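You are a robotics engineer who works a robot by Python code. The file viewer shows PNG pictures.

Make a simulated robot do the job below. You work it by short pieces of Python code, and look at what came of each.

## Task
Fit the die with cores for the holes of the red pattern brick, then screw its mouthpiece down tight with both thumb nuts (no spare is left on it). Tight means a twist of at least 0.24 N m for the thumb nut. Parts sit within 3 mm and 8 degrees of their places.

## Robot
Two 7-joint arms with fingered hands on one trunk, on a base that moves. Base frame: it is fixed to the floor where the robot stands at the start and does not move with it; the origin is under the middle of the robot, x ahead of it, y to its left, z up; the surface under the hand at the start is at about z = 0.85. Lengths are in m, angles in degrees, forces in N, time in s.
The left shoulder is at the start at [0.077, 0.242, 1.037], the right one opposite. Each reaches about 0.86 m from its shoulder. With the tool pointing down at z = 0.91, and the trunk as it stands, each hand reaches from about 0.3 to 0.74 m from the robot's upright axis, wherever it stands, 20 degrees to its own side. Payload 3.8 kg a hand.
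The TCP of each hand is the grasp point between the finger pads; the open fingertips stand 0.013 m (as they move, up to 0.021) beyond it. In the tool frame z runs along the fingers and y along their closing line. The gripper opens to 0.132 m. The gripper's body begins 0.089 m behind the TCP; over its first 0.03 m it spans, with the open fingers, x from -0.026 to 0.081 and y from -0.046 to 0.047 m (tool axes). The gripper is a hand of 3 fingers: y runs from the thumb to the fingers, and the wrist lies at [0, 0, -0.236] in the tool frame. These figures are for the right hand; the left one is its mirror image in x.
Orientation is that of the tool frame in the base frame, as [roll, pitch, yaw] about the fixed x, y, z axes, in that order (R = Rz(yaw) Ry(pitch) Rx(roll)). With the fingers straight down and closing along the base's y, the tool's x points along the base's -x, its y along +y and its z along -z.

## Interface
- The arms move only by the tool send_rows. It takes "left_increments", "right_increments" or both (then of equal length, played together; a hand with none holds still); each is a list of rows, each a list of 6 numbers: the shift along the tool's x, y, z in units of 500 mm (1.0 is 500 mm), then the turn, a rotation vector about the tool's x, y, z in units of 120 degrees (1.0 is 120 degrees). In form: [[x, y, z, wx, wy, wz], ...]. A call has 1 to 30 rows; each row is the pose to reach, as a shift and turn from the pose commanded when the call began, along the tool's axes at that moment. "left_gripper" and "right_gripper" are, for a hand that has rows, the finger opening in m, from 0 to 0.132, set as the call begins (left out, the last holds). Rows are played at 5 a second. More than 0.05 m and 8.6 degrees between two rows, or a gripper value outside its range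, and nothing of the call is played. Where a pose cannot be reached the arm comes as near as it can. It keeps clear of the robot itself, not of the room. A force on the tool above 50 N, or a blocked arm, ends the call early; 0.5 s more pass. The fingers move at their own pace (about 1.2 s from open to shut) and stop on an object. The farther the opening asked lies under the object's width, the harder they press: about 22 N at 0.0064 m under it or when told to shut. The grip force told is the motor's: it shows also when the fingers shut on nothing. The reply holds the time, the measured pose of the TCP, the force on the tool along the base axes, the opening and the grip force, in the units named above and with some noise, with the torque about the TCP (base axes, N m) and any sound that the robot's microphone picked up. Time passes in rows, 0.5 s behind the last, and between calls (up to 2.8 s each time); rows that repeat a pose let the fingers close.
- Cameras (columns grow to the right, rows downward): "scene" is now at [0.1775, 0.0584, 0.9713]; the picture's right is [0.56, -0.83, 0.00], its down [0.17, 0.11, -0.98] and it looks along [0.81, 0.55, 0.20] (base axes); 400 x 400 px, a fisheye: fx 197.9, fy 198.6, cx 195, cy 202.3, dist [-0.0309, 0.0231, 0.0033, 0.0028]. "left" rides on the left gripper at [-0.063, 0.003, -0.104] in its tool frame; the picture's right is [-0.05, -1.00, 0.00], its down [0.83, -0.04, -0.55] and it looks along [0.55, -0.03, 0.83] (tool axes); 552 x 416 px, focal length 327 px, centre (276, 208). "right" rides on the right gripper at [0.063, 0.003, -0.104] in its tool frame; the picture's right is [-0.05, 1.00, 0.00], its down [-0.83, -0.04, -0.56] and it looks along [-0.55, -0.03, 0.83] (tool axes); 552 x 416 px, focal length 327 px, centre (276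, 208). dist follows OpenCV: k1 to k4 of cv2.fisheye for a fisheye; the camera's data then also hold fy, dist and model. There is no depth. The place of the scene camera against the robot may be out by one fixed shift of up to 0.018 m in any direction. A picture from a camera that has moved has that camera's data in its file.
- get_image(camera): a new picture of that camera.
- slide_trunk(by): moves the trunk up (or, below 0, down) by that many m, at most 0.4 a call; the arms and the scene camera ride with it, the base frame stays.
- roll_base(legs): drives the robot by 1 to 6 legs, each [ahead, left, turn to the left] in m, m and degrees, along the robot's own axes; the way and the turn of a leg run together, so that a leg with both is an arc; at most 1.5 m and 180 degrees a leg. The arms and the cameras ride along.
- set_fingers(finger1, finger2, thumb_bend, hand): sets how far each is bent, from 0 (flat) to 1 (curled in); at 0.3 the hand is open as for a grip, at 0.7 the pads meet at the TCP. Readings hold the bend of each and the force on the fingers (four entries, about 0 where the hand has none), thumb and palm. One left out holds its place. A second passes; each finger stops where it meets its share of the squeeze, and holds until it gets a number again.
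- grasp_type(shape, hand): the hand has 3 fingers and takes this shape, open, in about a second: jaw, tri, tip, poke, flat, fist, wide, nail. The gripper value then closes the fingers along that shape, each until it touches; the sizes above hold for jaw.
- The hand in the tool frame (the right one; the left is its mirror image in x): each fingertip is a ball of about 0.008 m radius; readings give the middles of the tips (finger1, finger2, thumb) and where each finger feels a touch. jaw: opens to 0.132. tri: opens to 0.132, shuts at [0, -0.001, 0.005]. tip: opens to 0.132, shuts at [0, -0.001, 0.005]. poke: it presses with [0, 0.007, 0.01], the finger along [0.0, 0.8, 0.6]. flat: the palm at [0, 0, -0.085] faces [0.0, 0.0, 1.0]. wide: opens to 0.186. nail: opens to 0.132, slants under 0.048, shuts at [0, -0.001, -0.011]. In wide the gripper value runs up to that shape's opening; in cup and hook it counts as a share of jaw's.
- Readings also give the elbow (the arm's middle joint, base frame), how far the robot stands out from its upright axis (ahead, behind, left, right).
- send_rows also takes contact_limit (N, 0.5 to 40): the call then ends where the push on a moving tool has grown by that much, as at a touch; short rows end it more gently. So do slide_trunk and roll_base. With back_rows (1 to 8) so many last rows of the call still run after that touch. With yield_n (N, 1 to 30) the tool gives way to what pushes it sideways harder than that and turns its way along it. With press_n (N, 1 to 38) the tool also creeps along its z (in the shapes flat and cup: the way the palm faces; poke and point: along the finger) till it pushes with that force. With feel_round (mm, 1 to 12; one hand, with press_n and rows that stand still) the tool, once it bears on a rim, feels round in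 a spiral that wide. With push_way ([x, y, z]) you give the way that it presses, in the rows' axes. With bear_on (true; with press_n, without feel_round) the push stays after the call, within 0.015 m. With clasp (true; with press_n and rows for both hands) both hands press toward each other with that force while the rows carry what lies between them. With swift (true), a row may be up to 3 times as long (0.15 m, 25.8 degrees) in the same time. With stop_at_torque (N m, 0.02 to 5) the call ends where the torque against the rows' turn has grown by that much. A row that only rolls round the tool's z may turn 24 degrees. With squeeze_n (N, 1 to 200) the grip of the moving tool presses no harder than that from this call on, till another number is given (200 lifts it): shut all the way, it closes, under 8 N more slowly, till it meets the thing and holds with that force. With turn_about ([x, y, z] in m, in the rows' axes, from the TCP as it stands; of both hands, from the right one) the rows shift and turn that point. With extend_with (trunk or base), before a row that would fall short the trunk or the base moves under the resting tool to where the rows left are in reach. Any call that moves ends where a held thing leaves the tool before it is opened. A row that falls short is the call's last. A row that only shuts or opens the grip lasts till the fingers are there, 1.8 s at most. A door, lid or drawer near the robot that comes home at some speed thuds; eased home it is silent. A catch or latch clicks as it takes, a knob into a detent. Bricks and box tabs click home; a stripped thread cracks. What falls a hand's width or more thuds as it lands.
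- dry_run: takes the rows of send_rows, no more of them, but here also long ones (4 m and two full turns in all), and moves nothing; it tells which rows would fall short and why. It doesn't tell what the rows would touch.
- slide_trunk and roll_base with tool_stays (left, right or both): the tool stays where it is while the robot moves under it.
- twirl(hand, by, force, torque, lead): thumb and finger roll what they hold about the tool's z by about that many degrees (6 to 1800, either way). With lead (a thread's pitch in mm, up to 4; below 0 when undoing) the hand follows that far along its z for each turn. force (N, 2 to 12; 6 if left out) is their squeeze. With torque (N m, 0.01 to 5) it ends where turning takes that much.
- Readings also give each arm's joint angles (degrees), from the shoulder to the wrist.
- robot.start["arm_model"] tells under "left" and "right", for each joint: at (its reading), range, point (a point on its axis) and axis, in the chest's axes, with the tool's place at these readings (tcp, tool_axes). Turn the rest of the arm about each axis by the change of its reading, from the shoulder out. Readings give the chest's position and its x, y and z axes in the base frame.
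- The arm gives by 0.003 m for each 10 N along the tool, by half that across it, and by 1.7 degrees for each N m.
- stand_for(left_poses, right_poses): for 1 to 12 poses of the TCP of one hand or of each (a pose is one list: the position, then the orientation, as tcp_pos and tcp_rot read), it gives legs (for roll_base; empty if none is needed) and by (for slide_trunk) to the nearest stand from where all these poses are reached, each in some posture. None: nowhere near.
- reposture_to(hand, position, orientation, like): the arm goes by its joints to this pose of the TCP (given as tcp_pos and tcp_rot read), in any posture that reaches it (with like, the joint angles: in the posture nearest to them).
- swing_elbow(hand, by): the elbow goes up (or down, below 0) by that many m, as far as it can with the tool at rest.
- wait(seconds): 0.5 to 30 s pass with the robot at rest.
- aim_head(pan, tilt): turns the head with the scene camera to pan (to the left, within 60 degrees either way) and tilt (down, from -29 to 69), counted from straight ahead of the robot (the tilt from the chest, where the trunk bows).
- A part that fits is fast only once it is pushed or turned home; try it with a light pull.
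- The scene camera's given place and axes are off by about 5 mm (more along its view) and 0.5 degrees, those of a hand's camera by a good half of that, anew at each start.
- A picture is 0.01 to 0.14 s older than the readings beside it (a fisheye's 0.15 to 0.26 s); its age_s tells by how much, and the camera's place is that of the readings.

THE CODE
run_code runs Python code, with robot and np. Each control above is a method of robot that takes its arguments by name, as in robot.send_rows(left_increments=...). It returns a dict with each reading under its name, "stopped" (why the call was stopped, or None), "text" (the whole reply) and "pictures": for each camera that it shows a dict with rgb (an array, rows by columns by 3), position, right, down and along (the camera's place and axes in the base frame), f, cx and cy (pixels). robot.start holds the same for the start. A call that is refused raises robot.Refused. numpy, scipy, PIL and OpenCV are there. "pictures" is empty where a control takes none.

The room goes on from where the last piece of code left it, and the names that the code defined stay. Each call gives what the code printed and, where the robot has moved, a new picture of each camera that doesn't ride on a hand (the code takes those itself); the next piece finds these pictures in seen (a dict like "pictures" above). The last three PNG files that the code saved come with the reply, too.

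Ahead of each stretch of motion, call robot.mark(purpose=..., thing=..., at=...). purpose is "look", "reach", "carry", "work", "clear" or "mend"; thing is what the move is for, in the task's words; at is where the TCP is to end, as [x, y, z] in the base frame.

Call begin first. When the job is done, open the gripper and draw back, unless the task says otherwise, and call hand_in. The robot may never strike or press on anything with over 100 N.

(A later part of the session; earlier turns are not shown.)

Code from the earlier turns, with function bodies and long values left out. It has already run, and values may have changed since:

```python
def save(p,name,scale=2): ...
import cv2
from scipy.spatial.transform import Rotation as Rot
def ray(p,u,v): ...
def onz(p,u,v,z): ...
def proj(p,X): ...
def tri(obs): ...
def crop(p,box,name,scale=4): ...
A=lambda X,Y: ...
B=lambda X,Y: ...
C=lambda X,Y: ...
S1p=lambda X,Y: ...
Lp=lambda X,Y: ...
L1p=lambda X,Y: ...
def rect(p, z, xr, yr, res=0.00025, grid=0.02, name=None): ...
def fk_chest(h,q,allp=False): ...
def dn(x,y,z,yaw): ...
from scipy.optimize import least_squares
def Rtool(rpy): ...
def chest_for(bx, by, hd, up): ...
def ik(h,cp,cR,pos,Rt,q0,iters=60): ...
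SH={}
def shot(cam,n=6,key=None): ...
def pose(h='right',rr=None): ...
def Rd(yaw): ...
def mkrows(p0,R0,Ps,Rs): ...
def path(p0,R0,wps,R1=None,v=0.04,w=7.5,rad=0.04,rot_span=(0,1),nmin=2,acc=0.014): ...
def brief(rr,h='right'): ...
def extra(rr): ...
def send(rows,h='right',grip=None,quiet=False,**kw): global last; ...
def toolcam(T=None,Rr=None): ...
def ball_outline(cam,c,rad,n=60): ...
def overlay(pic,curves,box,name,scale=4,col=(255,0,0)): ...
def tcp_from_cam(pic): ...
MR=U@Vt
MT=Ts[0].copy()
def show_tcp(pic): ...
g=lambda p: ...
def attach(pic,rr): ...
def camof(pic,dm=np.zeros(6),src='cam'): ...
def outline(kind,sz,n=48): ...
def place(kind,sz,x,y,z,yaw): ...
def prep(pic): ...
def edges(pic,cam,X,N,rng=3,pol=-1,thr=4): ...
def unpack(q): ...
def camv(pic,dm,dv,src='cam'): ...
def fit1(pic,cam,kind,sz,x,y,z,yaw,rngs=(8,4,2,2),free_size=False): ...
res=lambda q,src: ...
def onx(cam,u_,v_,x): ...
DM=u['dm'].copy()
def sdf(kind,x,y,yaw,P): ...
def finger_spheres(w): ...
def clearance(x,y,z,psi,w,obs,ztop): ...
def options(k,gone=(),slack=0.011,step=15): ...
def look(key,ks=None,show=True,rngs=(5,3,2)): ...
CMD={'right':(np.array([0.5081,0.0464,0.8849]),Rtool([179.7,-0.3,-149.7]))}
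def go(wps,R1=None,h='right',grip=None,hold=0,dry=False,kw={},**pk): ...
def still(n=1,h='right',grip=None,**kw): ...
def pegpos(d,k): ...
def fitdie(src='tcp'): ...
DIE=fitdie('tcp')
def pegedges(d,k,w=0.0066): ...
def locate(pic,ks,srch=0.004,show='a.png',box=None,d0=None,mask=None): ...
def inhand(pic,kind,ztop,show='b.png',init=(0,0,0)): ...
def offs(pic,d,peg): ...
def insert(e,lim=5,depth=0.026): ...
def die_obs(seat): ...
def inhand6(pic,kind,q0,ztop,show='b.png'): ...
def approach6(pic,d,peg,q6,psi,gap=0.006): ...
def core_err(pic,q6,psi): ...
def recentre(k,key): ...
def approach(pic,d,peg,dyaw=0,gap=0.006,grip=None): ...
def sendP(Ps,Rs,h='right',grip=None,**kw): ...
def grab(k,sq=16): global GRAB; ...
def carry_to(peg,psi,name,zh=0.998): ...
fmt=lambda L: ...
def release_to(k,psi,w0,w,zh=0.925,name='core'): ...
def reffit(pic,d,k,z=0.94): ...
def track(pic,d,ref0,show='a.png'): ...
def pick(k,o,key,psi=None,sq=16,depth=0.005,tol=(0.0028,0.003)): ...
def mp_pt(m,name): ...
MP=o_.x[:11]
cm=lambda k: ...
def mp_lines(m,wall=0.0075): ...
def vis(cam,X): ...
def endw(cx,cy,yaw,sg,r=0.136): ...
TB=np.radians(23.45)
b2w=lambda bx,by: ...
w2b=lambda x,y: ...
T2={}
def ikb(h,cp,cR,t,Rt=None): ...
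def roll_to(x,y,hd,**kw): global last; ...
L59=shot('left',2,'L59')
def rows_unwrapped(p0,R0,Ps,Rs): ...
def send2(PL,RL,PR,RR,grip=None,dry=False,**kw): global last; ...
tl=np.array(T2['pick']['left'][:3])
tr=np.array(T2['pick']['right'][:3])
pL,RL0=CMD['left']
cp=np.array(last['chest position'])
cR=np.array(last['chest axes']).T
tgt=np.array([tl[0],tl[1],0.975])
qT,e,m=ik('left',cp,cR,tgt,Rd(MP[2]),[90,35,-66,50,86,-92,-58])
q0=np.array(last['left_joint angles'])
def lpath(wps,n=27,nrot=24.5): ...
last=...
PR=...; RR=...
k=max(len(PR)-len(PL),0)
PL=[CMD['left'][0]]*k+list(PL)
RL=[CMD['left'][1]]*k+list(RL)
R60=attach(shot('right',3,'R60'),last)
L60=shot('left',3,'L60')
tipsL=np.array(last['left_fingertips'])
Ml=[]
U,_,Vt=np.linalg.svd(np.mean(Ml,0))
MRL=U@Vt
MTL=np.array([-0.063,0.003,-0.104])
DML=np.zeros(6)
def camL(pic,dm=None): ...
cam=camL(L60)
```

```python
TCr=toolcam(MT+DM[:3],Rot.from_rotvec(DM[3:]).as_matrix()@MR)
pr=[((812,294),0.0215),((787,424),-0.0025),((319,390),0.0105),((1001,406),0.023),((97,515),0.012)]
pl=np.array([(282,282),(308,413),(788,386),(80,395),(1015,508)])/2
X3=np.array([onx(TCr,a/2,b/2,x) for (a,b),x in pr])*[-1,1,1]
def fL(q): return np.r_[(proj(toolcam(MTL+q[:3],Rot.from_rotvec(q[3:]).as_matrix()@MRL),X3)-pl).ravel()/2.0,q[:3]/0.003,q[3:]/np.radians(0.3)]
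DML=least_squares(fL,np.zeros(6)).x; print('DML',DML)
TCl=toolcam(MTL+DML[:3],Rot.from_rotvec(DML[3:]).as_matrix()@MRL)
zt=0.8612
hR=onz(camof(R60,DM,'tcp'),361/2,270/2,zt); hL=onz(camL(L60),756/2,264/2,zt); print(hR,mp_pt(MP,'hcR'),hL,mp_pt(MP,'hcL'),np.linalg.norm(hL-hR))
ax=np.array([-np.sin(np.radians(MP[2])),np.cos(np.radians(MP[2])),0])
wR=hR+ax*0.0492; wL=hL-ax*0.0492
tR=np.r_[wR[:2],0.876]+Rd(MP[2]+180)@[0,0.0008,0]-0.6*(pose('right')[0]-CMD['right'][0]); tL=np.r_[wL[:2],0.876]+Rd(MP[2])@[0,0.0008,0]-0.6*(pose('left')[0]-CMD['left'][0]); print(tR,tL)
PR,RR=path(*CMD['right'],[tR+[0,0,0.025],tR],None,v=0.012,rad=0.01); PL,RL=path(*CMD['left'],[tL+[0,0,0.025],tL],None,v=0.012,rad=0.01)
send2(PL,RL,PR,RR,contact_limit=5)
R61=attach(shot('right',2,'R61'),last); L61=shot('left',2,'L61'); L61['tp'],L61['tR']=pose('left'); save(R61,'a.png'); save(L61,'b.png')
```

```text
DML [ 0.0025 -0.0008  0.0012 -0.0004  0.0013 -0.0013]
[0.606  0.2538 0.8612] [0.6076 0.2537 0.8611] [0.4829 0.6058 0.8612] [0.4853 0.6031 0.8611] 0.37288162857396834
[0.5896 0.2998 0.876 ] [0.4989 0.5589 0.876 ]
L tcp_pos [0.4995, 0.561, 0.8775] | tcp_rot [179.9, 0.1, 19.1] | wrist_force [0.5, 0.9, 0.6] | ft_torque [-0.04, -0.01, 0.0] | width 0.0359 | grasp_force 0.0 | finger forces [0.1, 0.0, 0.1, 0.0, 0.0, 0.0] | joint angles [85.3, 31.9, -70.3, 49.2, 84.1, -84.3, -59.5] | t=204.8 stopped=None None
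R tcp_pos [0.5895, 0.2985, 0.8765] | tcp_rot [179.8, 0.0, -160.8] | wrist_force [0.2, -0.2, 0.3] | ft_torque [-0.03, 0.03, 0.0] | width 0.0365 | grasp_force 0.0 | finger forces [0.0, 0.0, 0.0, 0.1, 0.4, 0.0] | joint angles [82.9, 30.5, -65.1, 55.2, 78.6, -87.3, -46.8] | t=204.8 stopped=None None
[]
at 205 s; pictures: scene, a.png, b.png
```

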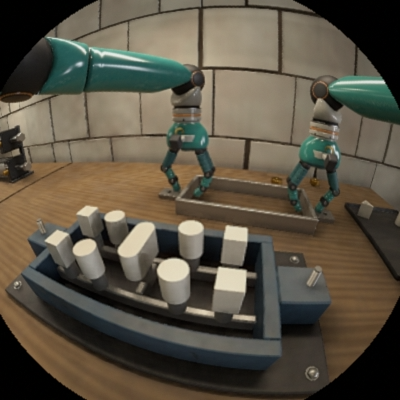

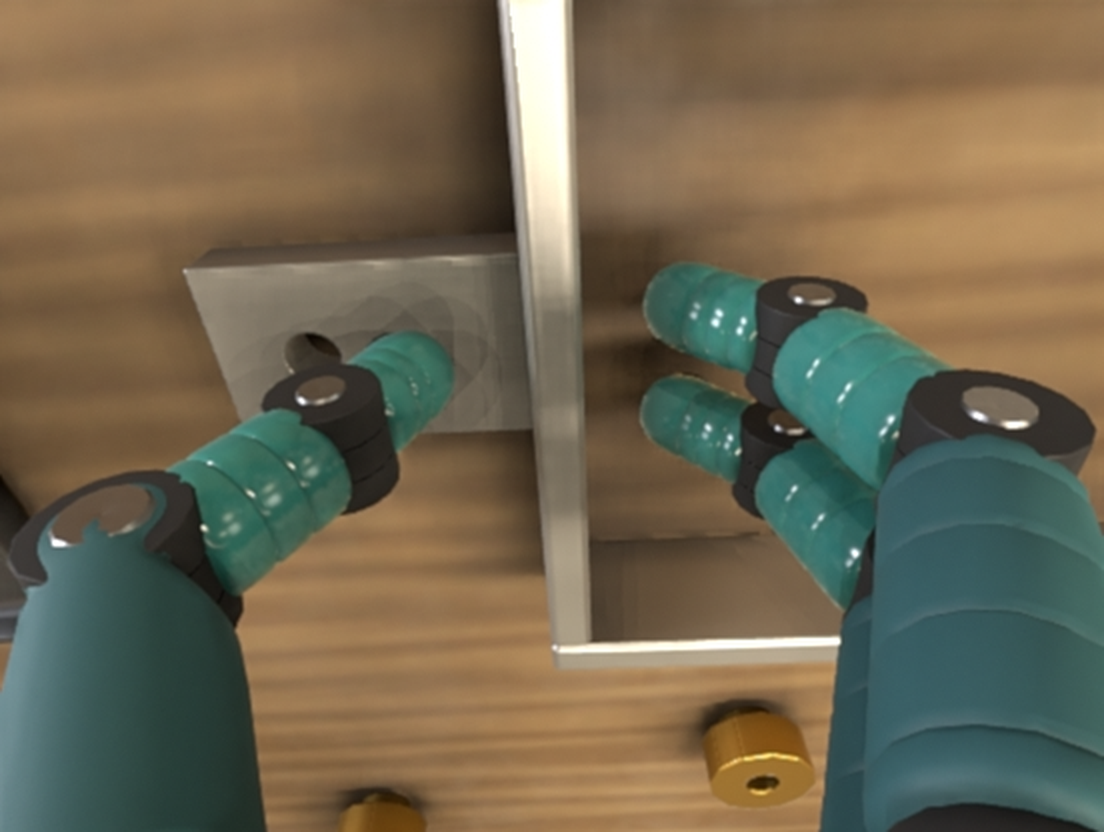

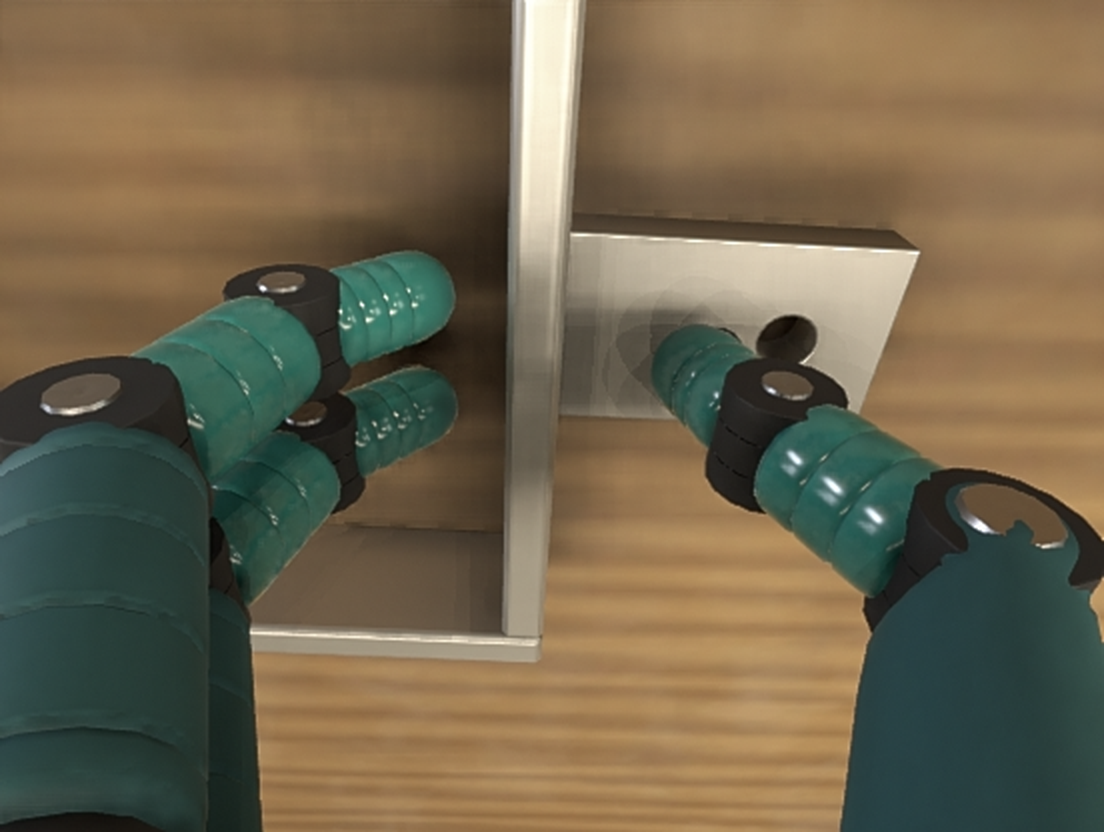

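```python
pL_,RL_=CMD['left']; pR_,RR_=CMD['right']
send2([pL_+RL_@[0,0.002,0.0005]]*4,[RL_]*4,[pR_]*4,[RR_]*4,grip=0.0,squeeze_n=200)
def touches():
    for h in ('left','right'): print('  ',h,last.get(h+'_touch'),last[h+'_fingertips'])
touches(); G2={h:pose(h) for h in ('left','right')}
robot.mark(purpose="carry",thing="mouthpiece",at=[float(x) for x in T2['put']['right'][:3]])
pL_,RL_=CMD['left']; pR_,RR_=CMD['right']; zs=[0.003,0.006,0.009,0.012,0.015,0.015,0.015]
send2([pL_+[0,0,z] for z in zs],[RL_]*len(zs),[pR_+[0,0,z] for z in zs],[RR_]*len(zs)); touches()
R62=attach(shot('right',2,'R62'),last); L62=shot('left',2,'L62'); L62['tp'],L62['tR']=pose('left'); save(R62,'a.png'); save(L62,'b.png')
S_=shot('scene',3); crop(S_,(140,130,350,250),'c.png',6)
```

```text
L tcp_pos [0.5021, 0.5574, 0.8765] | tcp_rot [179.8, 0.1, 19.1] | wrist_force [0.2, -2.0, 1.0] | ft_torque [-0.01, 0.03, 0.01] | width 0.0062 | grasp_force 0.3 | finger forces [0.9, 0.8, 0.0, 0.0, 0.5, 0.1] | joint angles [85.5, 31.4, -70.3, 48.7, 84.1, -84.3, -59.5] | t=206.0 stopped=None [0.04, -0.07, 0.18]
R tcp_pos [0.5894, 0.2987, 0.8767] | tcp_rot [179.8, 0.0, -160.8] | wrist_force [0.3, 1.4, 0.9] | ft_torque [0.03, -0.02, 0.0] | width 0.0124 | grasp_force 0.1 | finger forces [1.1, 0.0, 0.0, 0.0, 0.3, 0.0] | joint angles [82.9, 30.5, -65.1, 55.2, 78.7, -87.3, -46.8] | t=206.0 stopped=None [-0.03, -0.08, 0.56]
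[]
   left [[-0.0111, 0.0048, 0.006], [0.011, 0.0051, 0.006], [0.0002, -0.0035, 0.0041]] [[-0.0118, 0.0123, 0.0057], [0.0113, 0.0121, 0.006], [0.0, -0.0115, 0.0041]]
   right [[0.0121, 0.006, 0.0062], None, None] [[0.0119, 0.0127, 0.0061], [-0.0127, 0.0155, 0.0055], [0.0011, -0.015, 0.0034]]
L tcp_pos [0.4997, 0.5566, 0.89] | tcp_rot [179.8, 0.1, 19.1] | wrist_force [0.6, 0.7, -12.0] | ft_torque [-0.02, -0.04, 0.01] | width 0.0045 | grasp_force 21.9 | finger forces [8.9, 9.2, 0.0, 0.1, 18.2, 0.0] | joint angles [86.3, 33.1, -70.8, 51.9, 85.2, -85.2, -57.7] | t=208.4 stopped=None [-0.01, -0.19, -12.14]
R tcp_pos [0.5907, 0.2995, 0.8903] | tcp_rot [179.8, 0.0, -160.7] | wrist_force [0.4, -0.3, -11.8] | ft_torque [0.01, 0.03, 0.07] | width 0.0049 | grasp_force 21.8 | finger forces [7.9, 9.8, 0.0, 0.0, 18.0, 0.0] | joint angles [83.7, 31.4, -64.4, 56.7, 79.0, -88.8, -46.1] | t=208.4 stopped=None [-0.31, 0.46, -12.11]
[]
   left [[-0.0119, 0.0059, 0.0054], [0.0102, 0.0054, 0.0046], [0.0002, -0.0043, 0.0033]] [[-0.012, 0.0104, 0.0052], [0.0122, 0.0102, 0.0047], [-0.0002, -0.011, 0.0023]]
   right [[0.01, 0.0063, 0.0057], [-0.012, 0.0061, 0.0047], [0.0004, -0.0022, 0.0025]] [[0.0122, 0.0107, 0.0052], [-0.0122, 0.0117, 0.0054], [-0.0006, -0.0086, 0.0027]]
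at 208 s; pictures: scene, a.png, b.png, c.png
```

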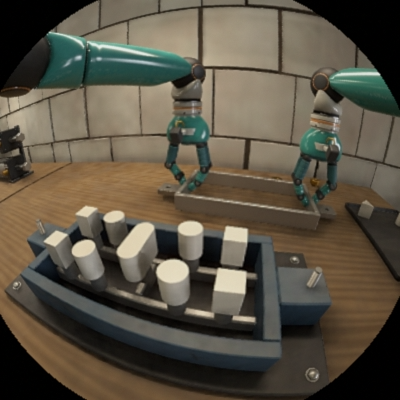

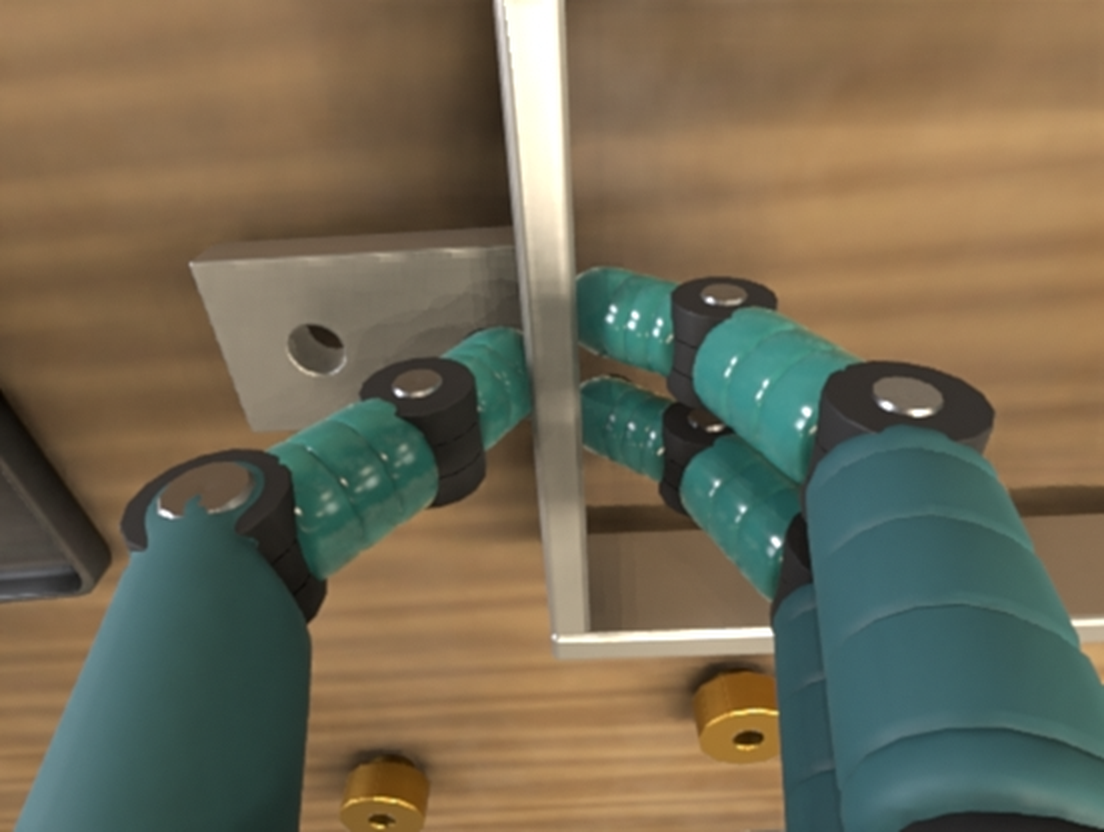

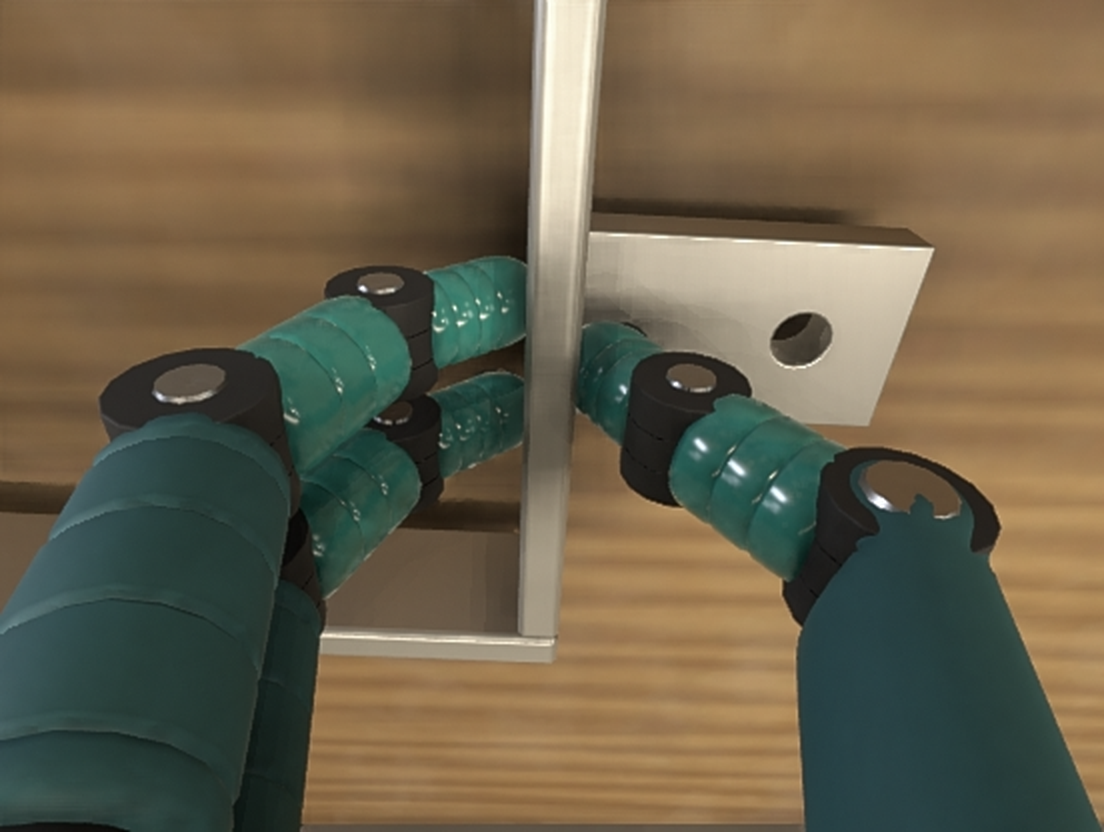

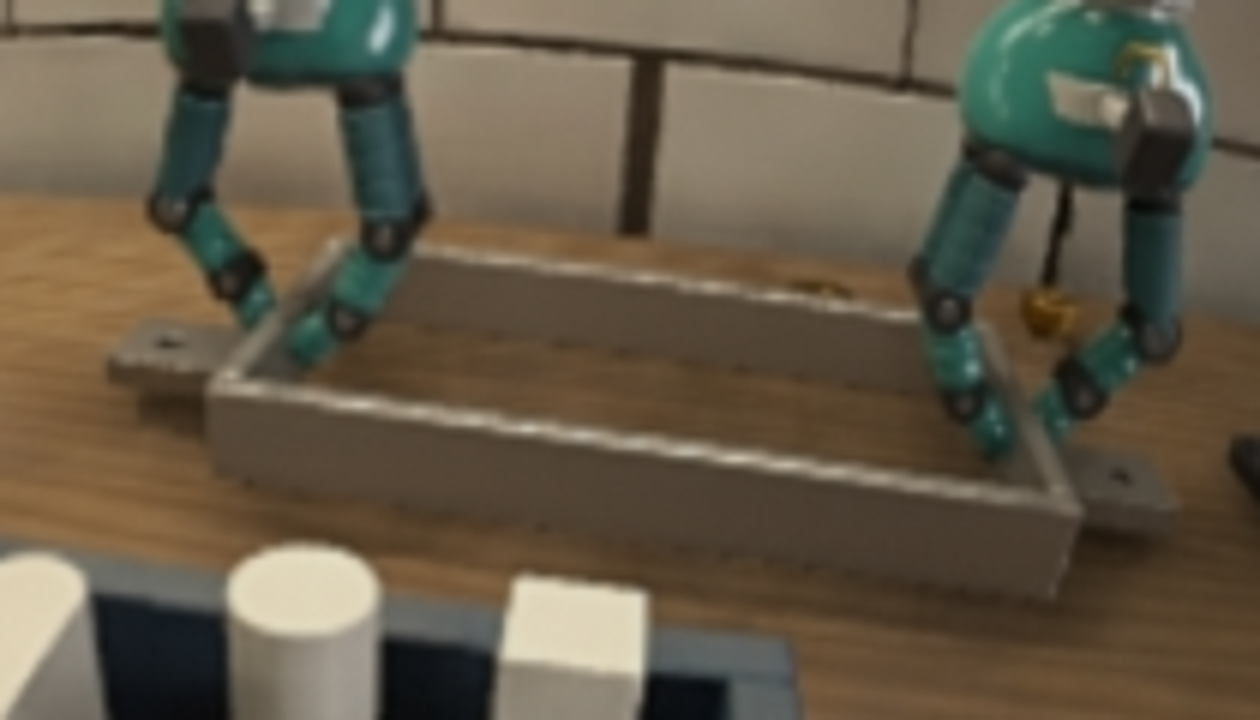

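```python
t0=last['clock']; last=robot.wait(seconds=2.0); print(last['clock']-t0,last['left_wrist_force'],last['right_wrist_force'],last['left_finger forces'],last['right_finger forces']); touches()
R63=attach(shot('right',2,'R63'),last); L63=shot('left',2,'L63'); L63['tp'],L63['tR']=pose('left')
def tm(a,b,box,m=10):
    ga,gb=g(a),g(b); x0,y0,x1,y1=box; res=cv2.matchTemplate(gb[y0-m:y1+m,x0-m:x1+m],ga[y0:y1,x0:x1],cv2.TM_CCOEFF_NORMED)
    _,mv,_,(i,j)=cv2.minMaxLoc(res); i=np.clip(i,1,2*m-1); j=np.clip(j,1,2*m-1); sub=lambda a,b,c:0.5*(a-c)/(a-2*b+c)
    return np.round([i-m+sub(*res[j,i-1:i+2]),j-m+sub(*res[j-1:j+2,i]),mv],2)
g=lambda p: cv2.cvtColor(p['rgb'],cv2.COLOR_RGB2GRAY).astype(np.float32)
print('R hole',tm(R62,R63,(140,158,178,192)),'tab',tm(R62,R63,(88,112,120,145)),'corner',tm(R62,R63,(268,305,310,338)))
print('L hole',tm(L62,L63,(382,152,420,188)),'tab',tm(L62,L63,(440,105,475,138)),'corner',tm(L62,L63,(245,305,290,340)))
```

```text
2.0 [-0.3, 1.1, -11.5] [-0.4, -0.4, -12.6] [9.0, 9.2, 0.0, 0.0, 18.1, 0.0] [7.9, 9.8, 0.0, 0.0, 17.8, 0.1]
   left [[-0.0119, 0.005, 0.0053], [0.0109, 0.0048, 0.0055], [-0.0001, -0.0032, 0.0031]] [[-0.012, 0.0104, 0.0052], [0.0122, 0.0102, 0.0047], [-0.0002, -0.011, 0.0023]]
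   right [[0.0105, 0.0067, 0.0045], [-0.0114, 0.0067, 0.0054], [-0.0001, -0.0034, 0.0025]] [[0.0122, 0.0107, 0.0052], [-0.0122, 0.0117, 0.0054], [-0.0006, -0.0086, 0.0027]]
R hole [ 0.17 -0.19  0.99] tab [ 0.3  -0.29  0.99] corner [-0.08  0.01  1.  ]
L hole [0.19 0.36 0.98] tab [0.16 0.5  0.97] corner [-0.27 -0.05  0.99]
at 210 s; pictures: scene
```

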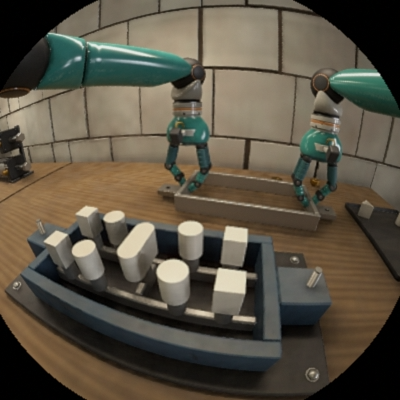

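```python
def rigid(wps,dyaw=0,**pk):
    (pl,Rl),(pr_,Rr)=CMD['left'],CMD['right']; c=(pl+pr_)/2
    Ps,Rs=path(c,np.eye(3),[c+np.array(w) for w in wps],Rot.from_euler('z',dyaw,degrees=True).as_matrix(),**pk)
    return [p+R@(pl-c) for p,R in zip(Ps,Rs)],[R@Rl for R in Rs],[p+R@(pr_-c) for p,R in zip(Ps,Rs)],[R@Rr for R in Rs]
nb=np.array([np.cos(TB),np.sin(TB),0])
cm_=(pose('left')[0]+pose('right')[0])/2; dv=np.r_[DIE[:2]-cm_[:2],0]+nb*0.02
lift=0.876+0.112-cm_[2]; print(dv,lift)
A_=rigid([[0,0,lift+0.002],dv+[0,0,lift]],DIE[2]-MP[2],v=0.025,acc=0.005,rad=0.05,rot_span=(0.2,0.95))
send2(*A_,dry=True)
send2(*A_); touches()
R64=attach(shot('right',3,'R64'),last); L64=shot('left',3,'L64'); L64['tp'],L64['tR']=pose('left'); save(R64,'a.png'); save(L64,'b.png')
```

```text
[-0.2606  0.0182  0.    ] 0.09789999999999999
18 every row is in reach
left fingertips at the last pose, as now bent (base frame): [[0.223, 0.558, 0.983], [0.245, 0.567, 0.983], [0.226, 0.581, 0.985]]
right fingertips at the last pose, as now bent (base frame): [[0.323, 0.327, 0.983], [0.345, 0.337, 0.983], [0.342, 0.314, 0.985]]
L tcp_pos [0.2306, 0.571, 0.9884] | tcp_rot [-179.8, 0.1, 23.1] | wrist_force [0.9, 0.6, -12.4] | ft_torque [-0.03, -0.04, 0.03] | width 0.0042 | grasp_force 21.7 | finger forces [9.6, 8.8, 0.0, 0.0, 18.4, 0.0] | joint angles [77.9, 82.4, -61.4, 125.9, 97.4, -88.4, -27.7] | t=215.2 stopped=None None
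R tcp_pos [0.3384, 0.3211, 0.9874] | tcp_rot [-179.9, -0.1, -156.4] | wrist_force [0.3, -0.5, -12.7] | ft_torque [0.0, -0.02, 0.02] | width 0.0049 | grasp_force 21.5 | finger forces [8.0, 9.9, 0.0, 0.0, 18.0, 0.0] | joint angles [89.3, 34.4, -62.4, 109.1, 89.4, -99.3, 1.2] | t=215.2 stopped=None None
[]
   left [[-0.0121, 0.0046, 0.0059], [0.0112, 0.0052, 0.0052], [0.0004, -0.004, 0.004]] [[-0.0121, 0.0104, 0.0063], [0.0122, 0.0102, 0.0047], [-0.0003, -0.0104, 0.0042]]
   right [[0.0117, 0.0053, 0.004], [-0.0121, 0.0065, 0.0053], [0.0001, -0.0034, 0.0042]] [[0.0119, 0.0116, 0.0039], [-0.0122, 0.0117, 0.0054], [-0.0002, -0.0089, 0.0034]]
at 215 s; pictures: scene, a.png, b.png
```

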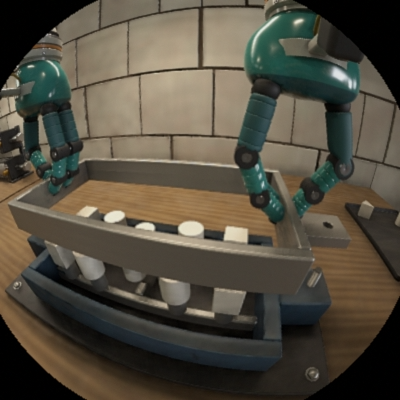

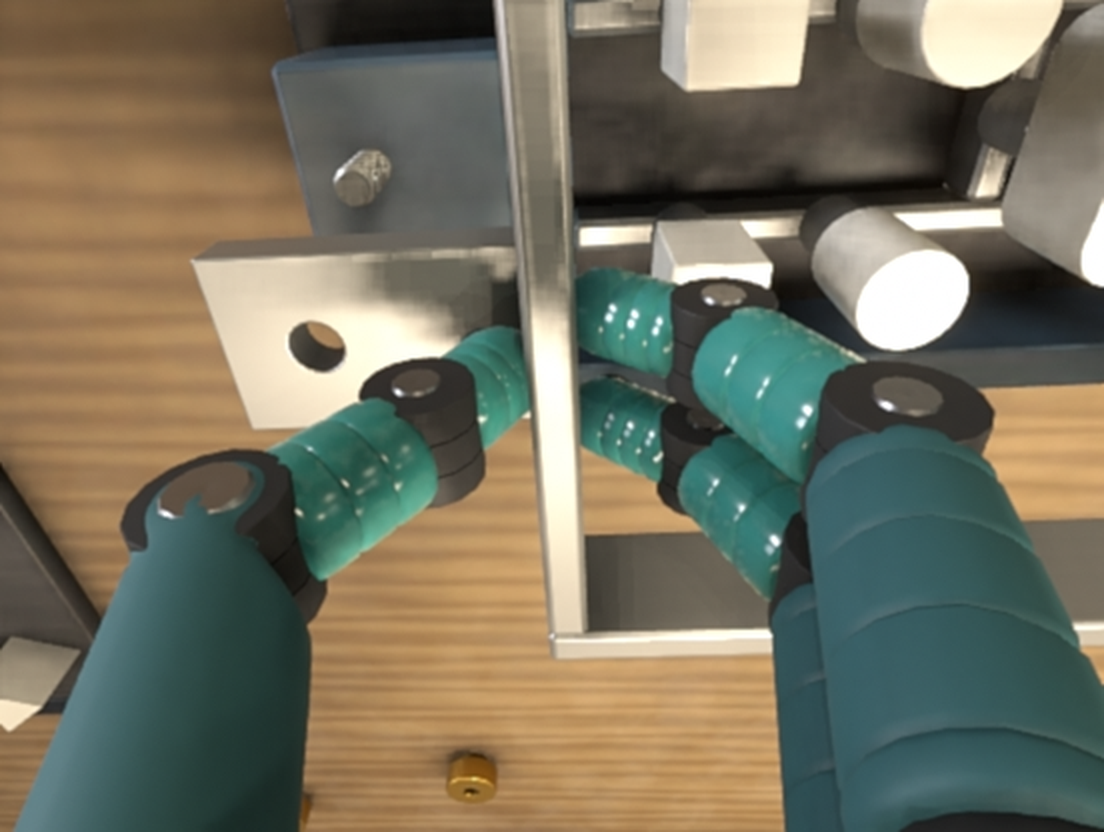

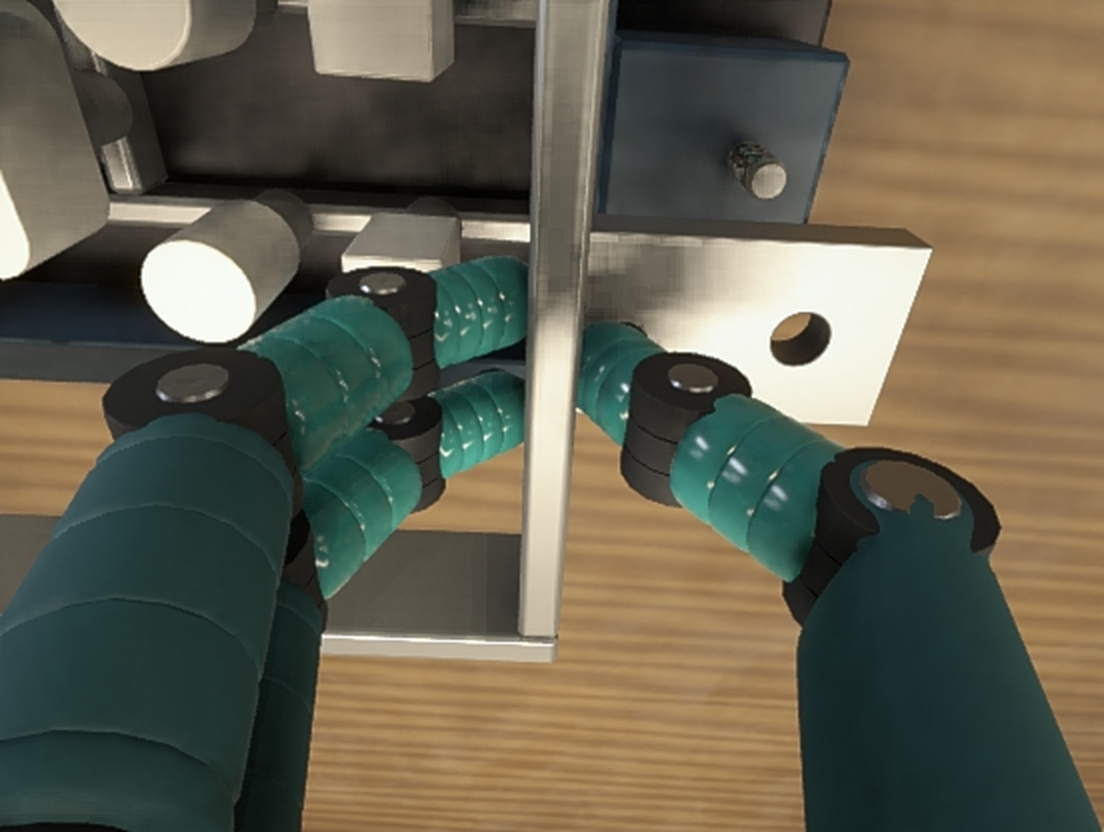

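```python
cR_=camof(R64,DM,'tcp'); cL_=camL(L64)
def tab_pose(TCx,pts,sg,z0):
    # pts: tab top corners (near, far), hole centre, tab bottom near corner, wall top far outer corner ; tool frame, sg=+1 right hand
    M=np.array([[sg*0.0198,-0.0203,0],[-sg*0.0198,-0.0203,0],[0,0,0],[sg*0.0198,-0.0203,0.0105],[-sg*0.0735,0.0455,-0.0225]])
    f=lambda q:np.r_[(proj(TCx,Rot.from_rotvec(q[3:]).apply(M)+q[:3])-np.array(pts)/2).ravel()/0.6,(q[2]-z0)/0.0015,q[3]/0.01]
    o=least_squares(f,[0,-0.049,z0,0,0,0]); print('hole',o.x[:3]*1000,'rot',np.degrees(o.x[3:]),'cost',o.cost); return Rot.from_rotvec(o.x[3:]).apply([0,0,0.0105])+o.x[:3]
HR=tab_pose(TCr,[(192,261),(253,429),(317,346),(215,242),(555,658)],1,0.0162)
HL=tab_pose(TCl,[(933,248),(868,425),(800,339),(908,229),(555,662)],-1,0.0162)
def Rof(pic,h): return np.stack([pic['right'],pic['down'],pic['along']],1)@(MR if h=='right' else MRL).T
sR=onz(cR_,353/2,187/2,0.928); sL=onz(cL_,768/2,181/2,0.928)
hR=R64['tp']+Rof(R64,'right')@HR; hL=L64['tp']+Rof(L64,'left')@HL
print('studs',sR,sL,np.linalg.norm(sL-sR),pegpos(DIE,'stR'),pegpos(DIE,'stL')); print('holes',hR,hL,np.linalg.norm(hL-hR))
print('stud-hole R',np.array(w2b(*(sR-hR)[:2]))*1000,'L',np.array(w2b(*(sL-hL)[:2]))*1000)
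bR=onz(cR_,277/2,68/2,0.907); bL=onz(cL_,848/2,57/2,0.907); print('block corner rel stud',np.array(w2b(*(bR-sR)[:2]))*1000,np.array(w2b(*(bL-sL)[:2]))*1000)
for h in ('left','right'): print(h,pose(h)[0]-CMD[h][0])
```

```text
hole [  1.0633 -49.2644  17.8688] rot [-0.4206 -1.6721 -0.4211] cost 3.495702003284927
hole [ -2.7826 -50.6212  15.2485] rot [-0.1362  1.3654 -0.2554] cost 1.6305258435234216
studs [0.3366 0.268  0.928 ] [0.1893 0.6103 0.928 ] 0.3726993348050971 [0.3394 0.2695 0.9284] [0.1926 0.6081 0.9284]
holes [0.3573 0.2756 0.9592] [0.2082 0.6166 0.9629] 0.37214731418734753
stud-hole R [-22.0267   1.2344] L [-19.8798   1.8051]
block corner rel stud [-24.6438 -19.2257] [-25.6531  19.9842]
left [ 0.0008 -0.0005 -0.    ]
right [ 0.0001 -0.0005 -0.0015]
at 215 s; pictures: none, as the robot has not moved
```

```python
bv=lambda a,b,z=0:np.r_[b2w(a,b),z]
dR=bv(-0.022,0.0015); dL=bv(-0.0199,0.0015)
PR,RR=path(*CMD['right'],[CMD['right'][0]+dR+[0,0,-0.006],CMD['right'][0]+dR+[0,0,-0.0265]],None,v=0.009,rad=0.01,acc=0.004)
off=np.array(PR)-CMD['right'][0]; fr=np.clip((off[:,:2]@dR[:2])/(dR@dR),0,1)
PL=CMD['left'][0]+off+np.outer(fr,dL-dR)+np.outer(np.linspace(0,1,len(fr)),[0,0,-0.0012]); RL=[CMD['left'][1]]*len(PL)
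send2(PL,RL,PR,RR,contact_limit=7); touches()
R65=attach(shot('right',3,'R65'),last); L65=shot('left',3,'L65'); L65['tp'],L65['tR']=pose('left')
cR_=camof(R65,DM,'tcp'); cL_=camL(L65)
overlay(R65,[proj(cR_,np.array([bR,sR,sR-[0,0,0.021]]))],(60,0,330,240),'a.png',4); overlay(L65,[proj(cL_,np.array([bL,sL,sL-[0,0,0.021]]))],(230,0,500,240),'b.png',4)
S_=shot('scene',3); save(S_,'c.png',3)
```

```text
L tcp_pos [0.2098, 0.5647, 0.9608] | tcp_rot [-179.8, 0.1, 23.1] | wrist_force [0.9, -0.1, -11.2] | ft_torque [-0.05, -0.06, 0.03] | width 0.004 | grasp_force 22.1 | finger forces [9.5, 8.9, 0.0, 0.0, 18.5, 0.0] | joint angles [74.0, 84.0, -62.4, 130.7, 93.9, -85.0, -25.3] | t=217.3 stopped=None None
R tcp_pos [0.3171, 0.3142, 0.9628] | tcp_rot [-179.9, 0.0, -156.4] | wrist_force [-0.1, 0.4, -12.7] | ft_torque [-0.04, -0.02, 0.0] | width 0.0048 | grasp_force 22.1 | finger forces [8.1, 9.7, 0.1, 0.1, 17.8, 0.0] | joint angles [86.7, 33.6, -64.6, 113.6, 86.5, -97.7, 5.3] | t=217.3 stopped=None None
[]
   left [[-0.0123, 0.005, 0.0062], [0.0109, 0.0049, 0.0055], [0.0003, -0.0043, 0.0048]] [[-0.0121, 0.0104, 0.0063], [0.0122, 0.0102, 0.0047], [-0.0003, -0.0104, 0.0042]]
   right [[0.0121, 0.0056, 0.0038], [-0.0123, 0.0058, 0.0043], [0.0001, -0.0029, 0.0038]] [[0.0119, 0.0116, 0.0039], [-0.0122, 0.0117, 0.0054], [-0.0002, -0.0089, 0.0034]]
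at 217 s; pictures: scene, a.png, b.png, c.png
```

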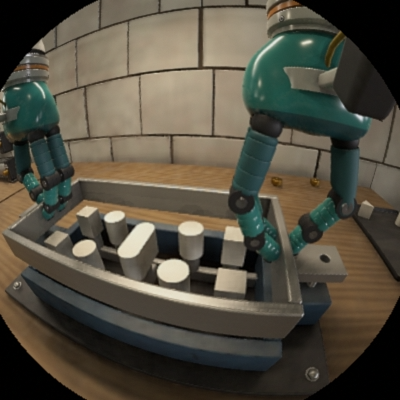

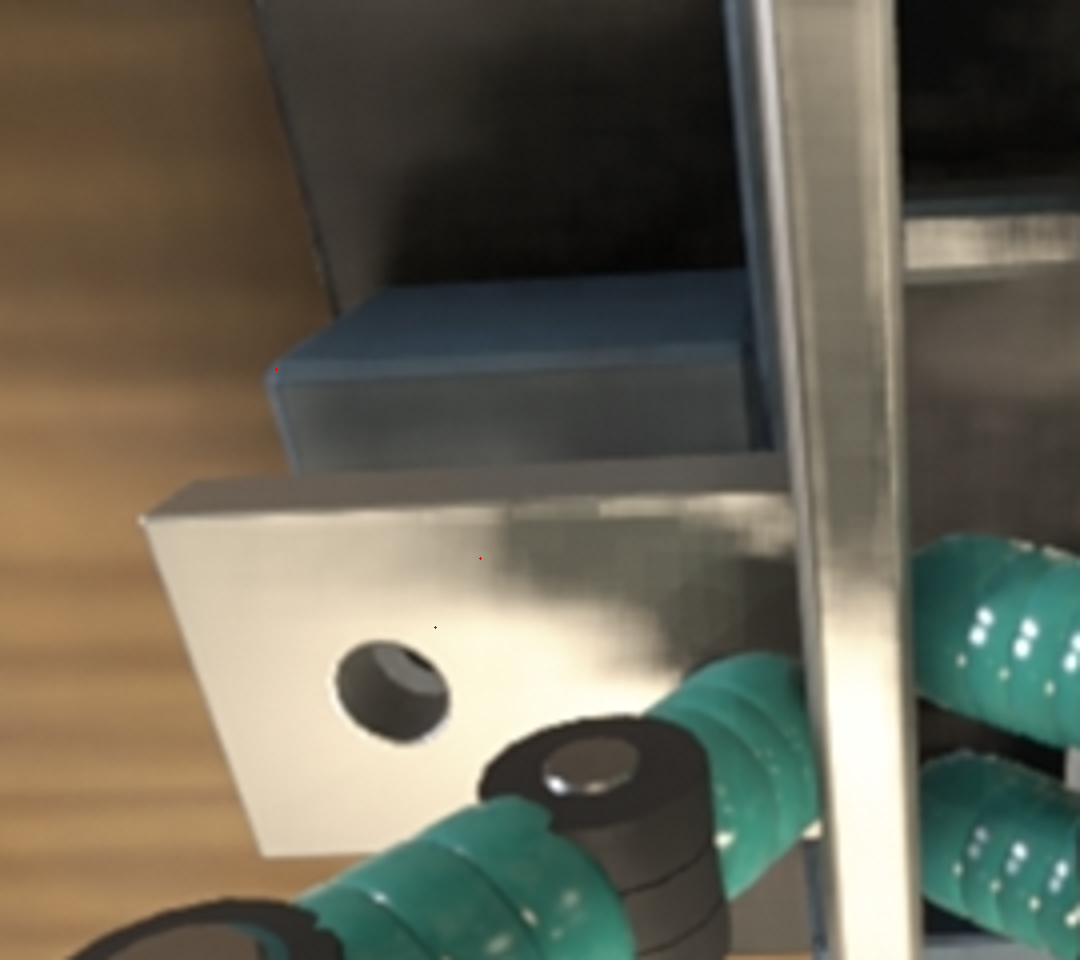

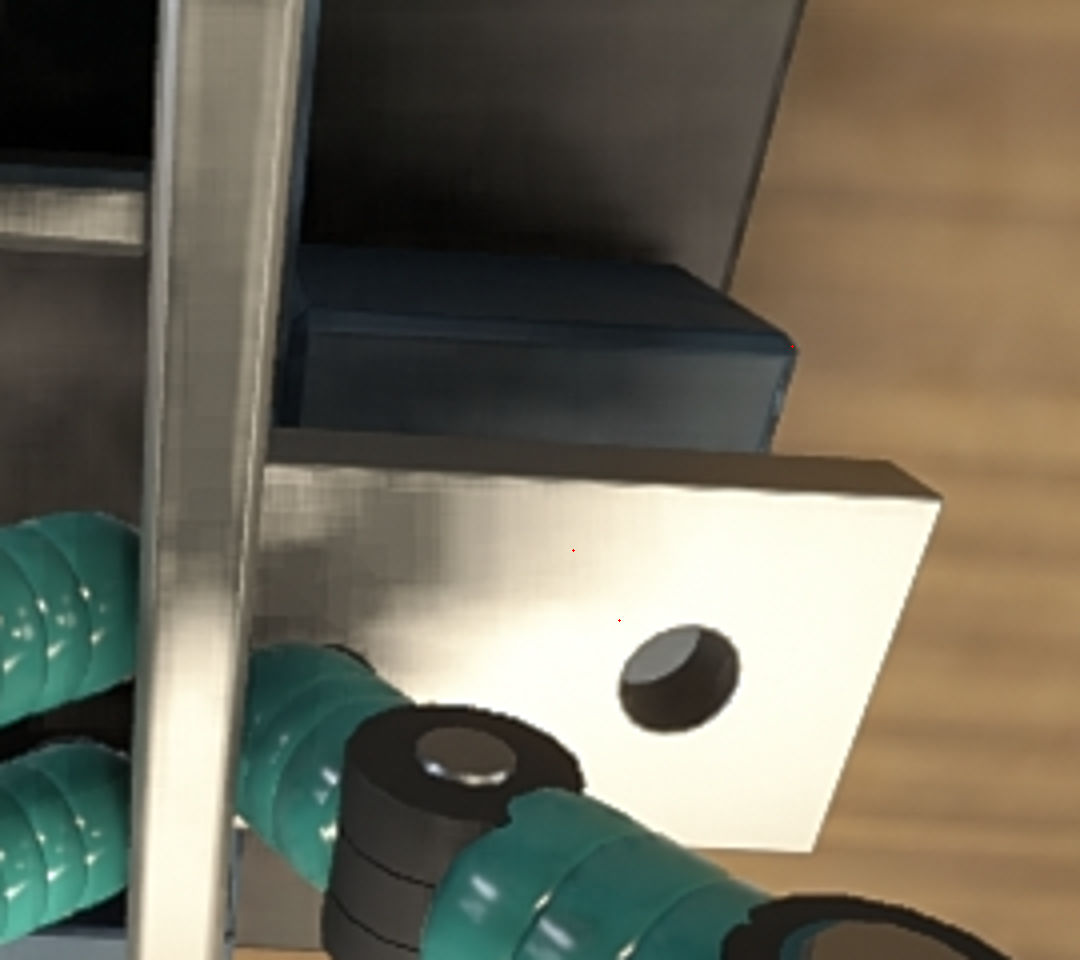

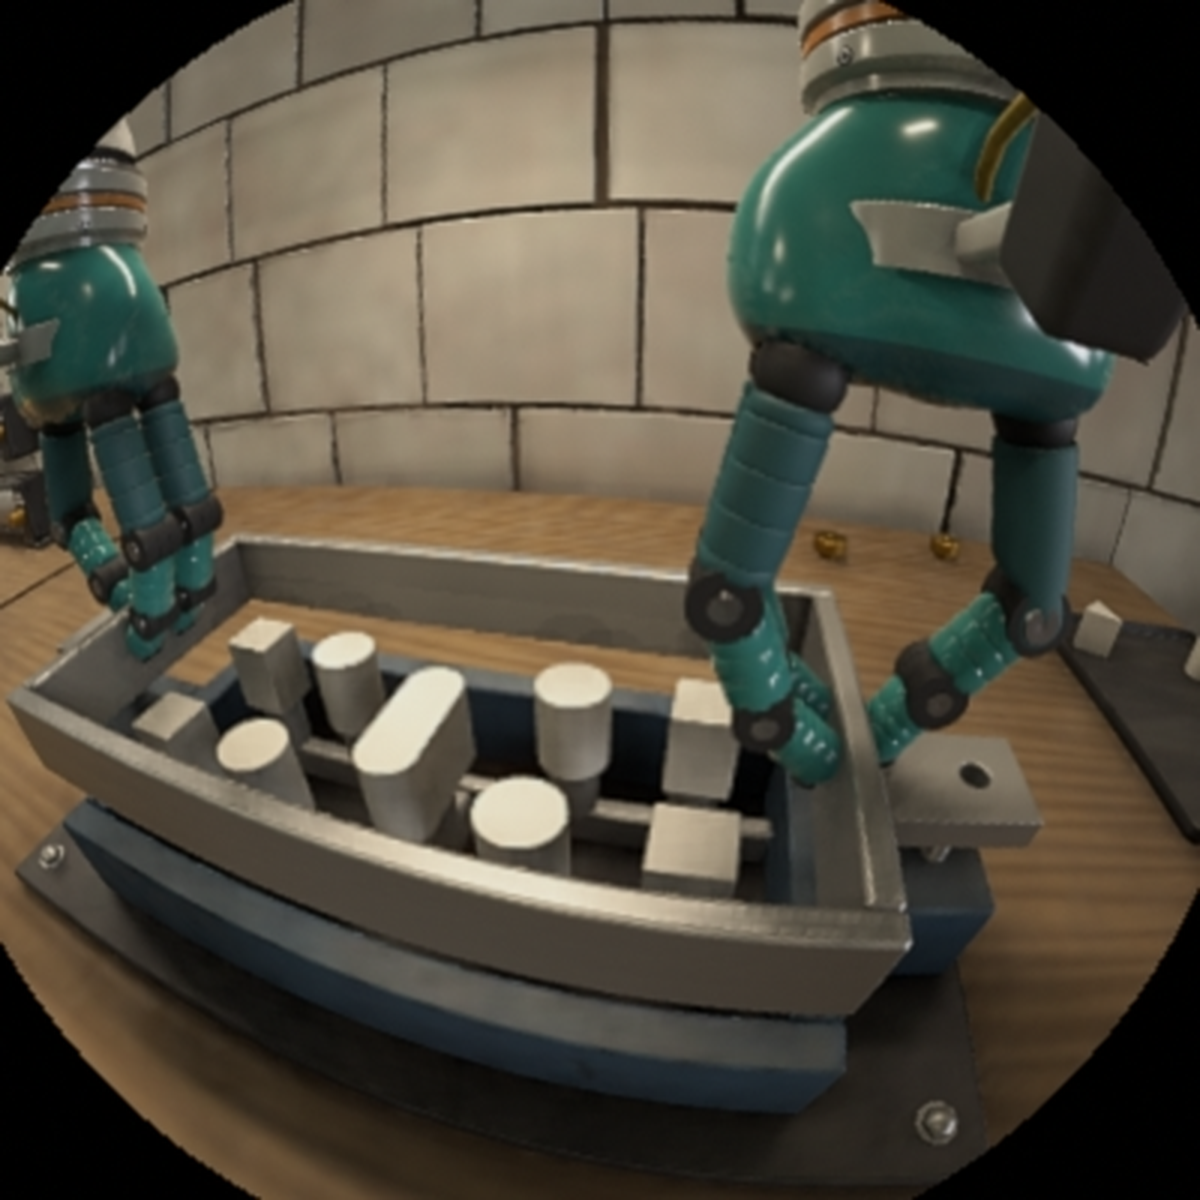

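```python
import inspect
print(CMD)
print(pose('left')); print(pose('right'))
print(last['text'])
a=rigid([[0,0,-0.03]],v=0.004)
print(len(a), [np.shape(x) for x in a])
print(np.round(a[0],4)); print(np.round(a[2],4))
```

```text
{'right': (array([0.3175, 0.3142, 0.9624]), array([[-0.9174, -0.3979, -0.    ],
       [-0.3979,  0.9174,  0.    ],
       [-0.    ,  0.    , -1.    ]])), 'left': (array([0.2109, 0.565 , 0.9607]), array([[ 0.9174,  0.3979,  0.    ],
       [ 0.3979, -0.9174, -0.    ],
       [ 0.    ,  0.    , -1.    ]]))}
(array([0.2098, 0.5647, 0.9608]), array([[ 0.9198,  0.3923, -0.003 ],
       [ 0.3923, -0.9198,  0.0025],
       [-0.0017, -0.0035, -1.    ]]))
(array([0.3171, 0.3142, 0.9628]), array([[-0.9164, -0.4003,  0.0007],
       [-0.4003,  0.9164, -0.0016],
       [ 0.    , -0.0017, -1.    ]]))
clock: 217.3
left_tcp_pos: [0.2098, 0.5647, 0.9608]
left_tcp_rot: [-179.8, 0.1, 23.1]
left_wrist_force: [0.9, -0.1, -11.2]
left_ft_torque: [-0.05, -0.06, 0.03]
left_width: 0.004
left_grasp_force: 22.1
left_shape: jaw
left_bend: [0.69, 0.69, 0.69]
left_finger forces: [9.5, 8.9, 0.0, 0.0, 18.5, 0.0]
left_fingertips: [[-0.0121, 0.0104, 0.0063], [0.0122, 0.0102, 0.0047], [-0.0003, -0.0104, 0.0042]]
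left_touch: [[-0.0123, 0.005, 0.0062], [0.0109, 0.0049, 0.0055], [0.0003, -0.0043, 0.0048]]
left_joint angles: [74.0, 84.0, -62.4, 130.7, 93.9, -85.0, -25.3]
left_elbow: [-0.0305, 0.737, 1.2218]
right_tcp_pos: [0.3171, 0.3142, 0.9628]
right_tcp_rot: [-179.9, 0.0, -156.4]
right_wrist_force: [-0.1, 0.4, -12.7]
right_ft_torque: [-0.04, -0.02, 0.0]
right_width: 0.0048
right_grasp_force: 22.1
right_shape: jaw
right_bend: [0.69, 0.68, 0.69]
right_finger forces: [8.1, 9.7, 0.1, 0.1, 17.8, 0.0]
right_fingertips: [[0.0119, 0.0116, 0.0039], [-0.0122, 0.0117, 0.0054], [-0.0002, -0.0089, 0.0034]]
right_touch: [[0.0121, 0.0056, 0.0038], [-0.0123, 0.0058, 0.0043], [0.0001, -0.0029, 0.0038]]
right_joint angles: [86.7, 33.6, -64.6, 113.6, 86.5, -97.7, 5.3]
right_elbow: [0.4308, 0.0399, 1.1595]
left joints allow a turn about the tool's z of: [140.0, -190.0]
right joints allow a turn about the tool's z of: [170.0, -170.0]
trunk travel left (down, up): [-0.477, 0.005]
robot x, y, heading: [-0.0026, 0.1842, 22.4]
stands out: [0.414, 0.28, 0.588, 0.359]
chest position: [-0.0129, 0.1831, 1.1798]
chest axes: [[0.9135, 0.3798, -0.1459], [-0.3839, 0.9234, -0.0004], [0.1345, 0.0564, 0.9893]]
head pan, tilt: [14.0, 28.0]
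4 [(8, 3), (8, 3, 3), (8, 3), (8, 3, 3)]
[[0.2109 0.565  0.957 ]
 [0.2109 0.565  0.9532]
 [0.2109 0.565  0.9495]
 [0.2109 0.565  0.9457]
 [0.2109 0.565  0.9419]
 [0.2109 0.565  0.9382]
 [0.2109 0.565  0.9344]
 [0.2109 0.565  0.9307]]
[[0.3175 0.3142 0.9587]
 [0.3175 0.3142 0.9549]
 [0.3175 0.3142 0.9512]
 [0.3175 0.3142 0.9474]
 [0.3175 0.3142 0.9436]
 [0.3175 0.3142 0.9399]
 [0.3175 0.3142 0.9361]
 [0.3175 0.3142 0.9324]]
at 217 s; pictures: none, as the robot has not moved
```

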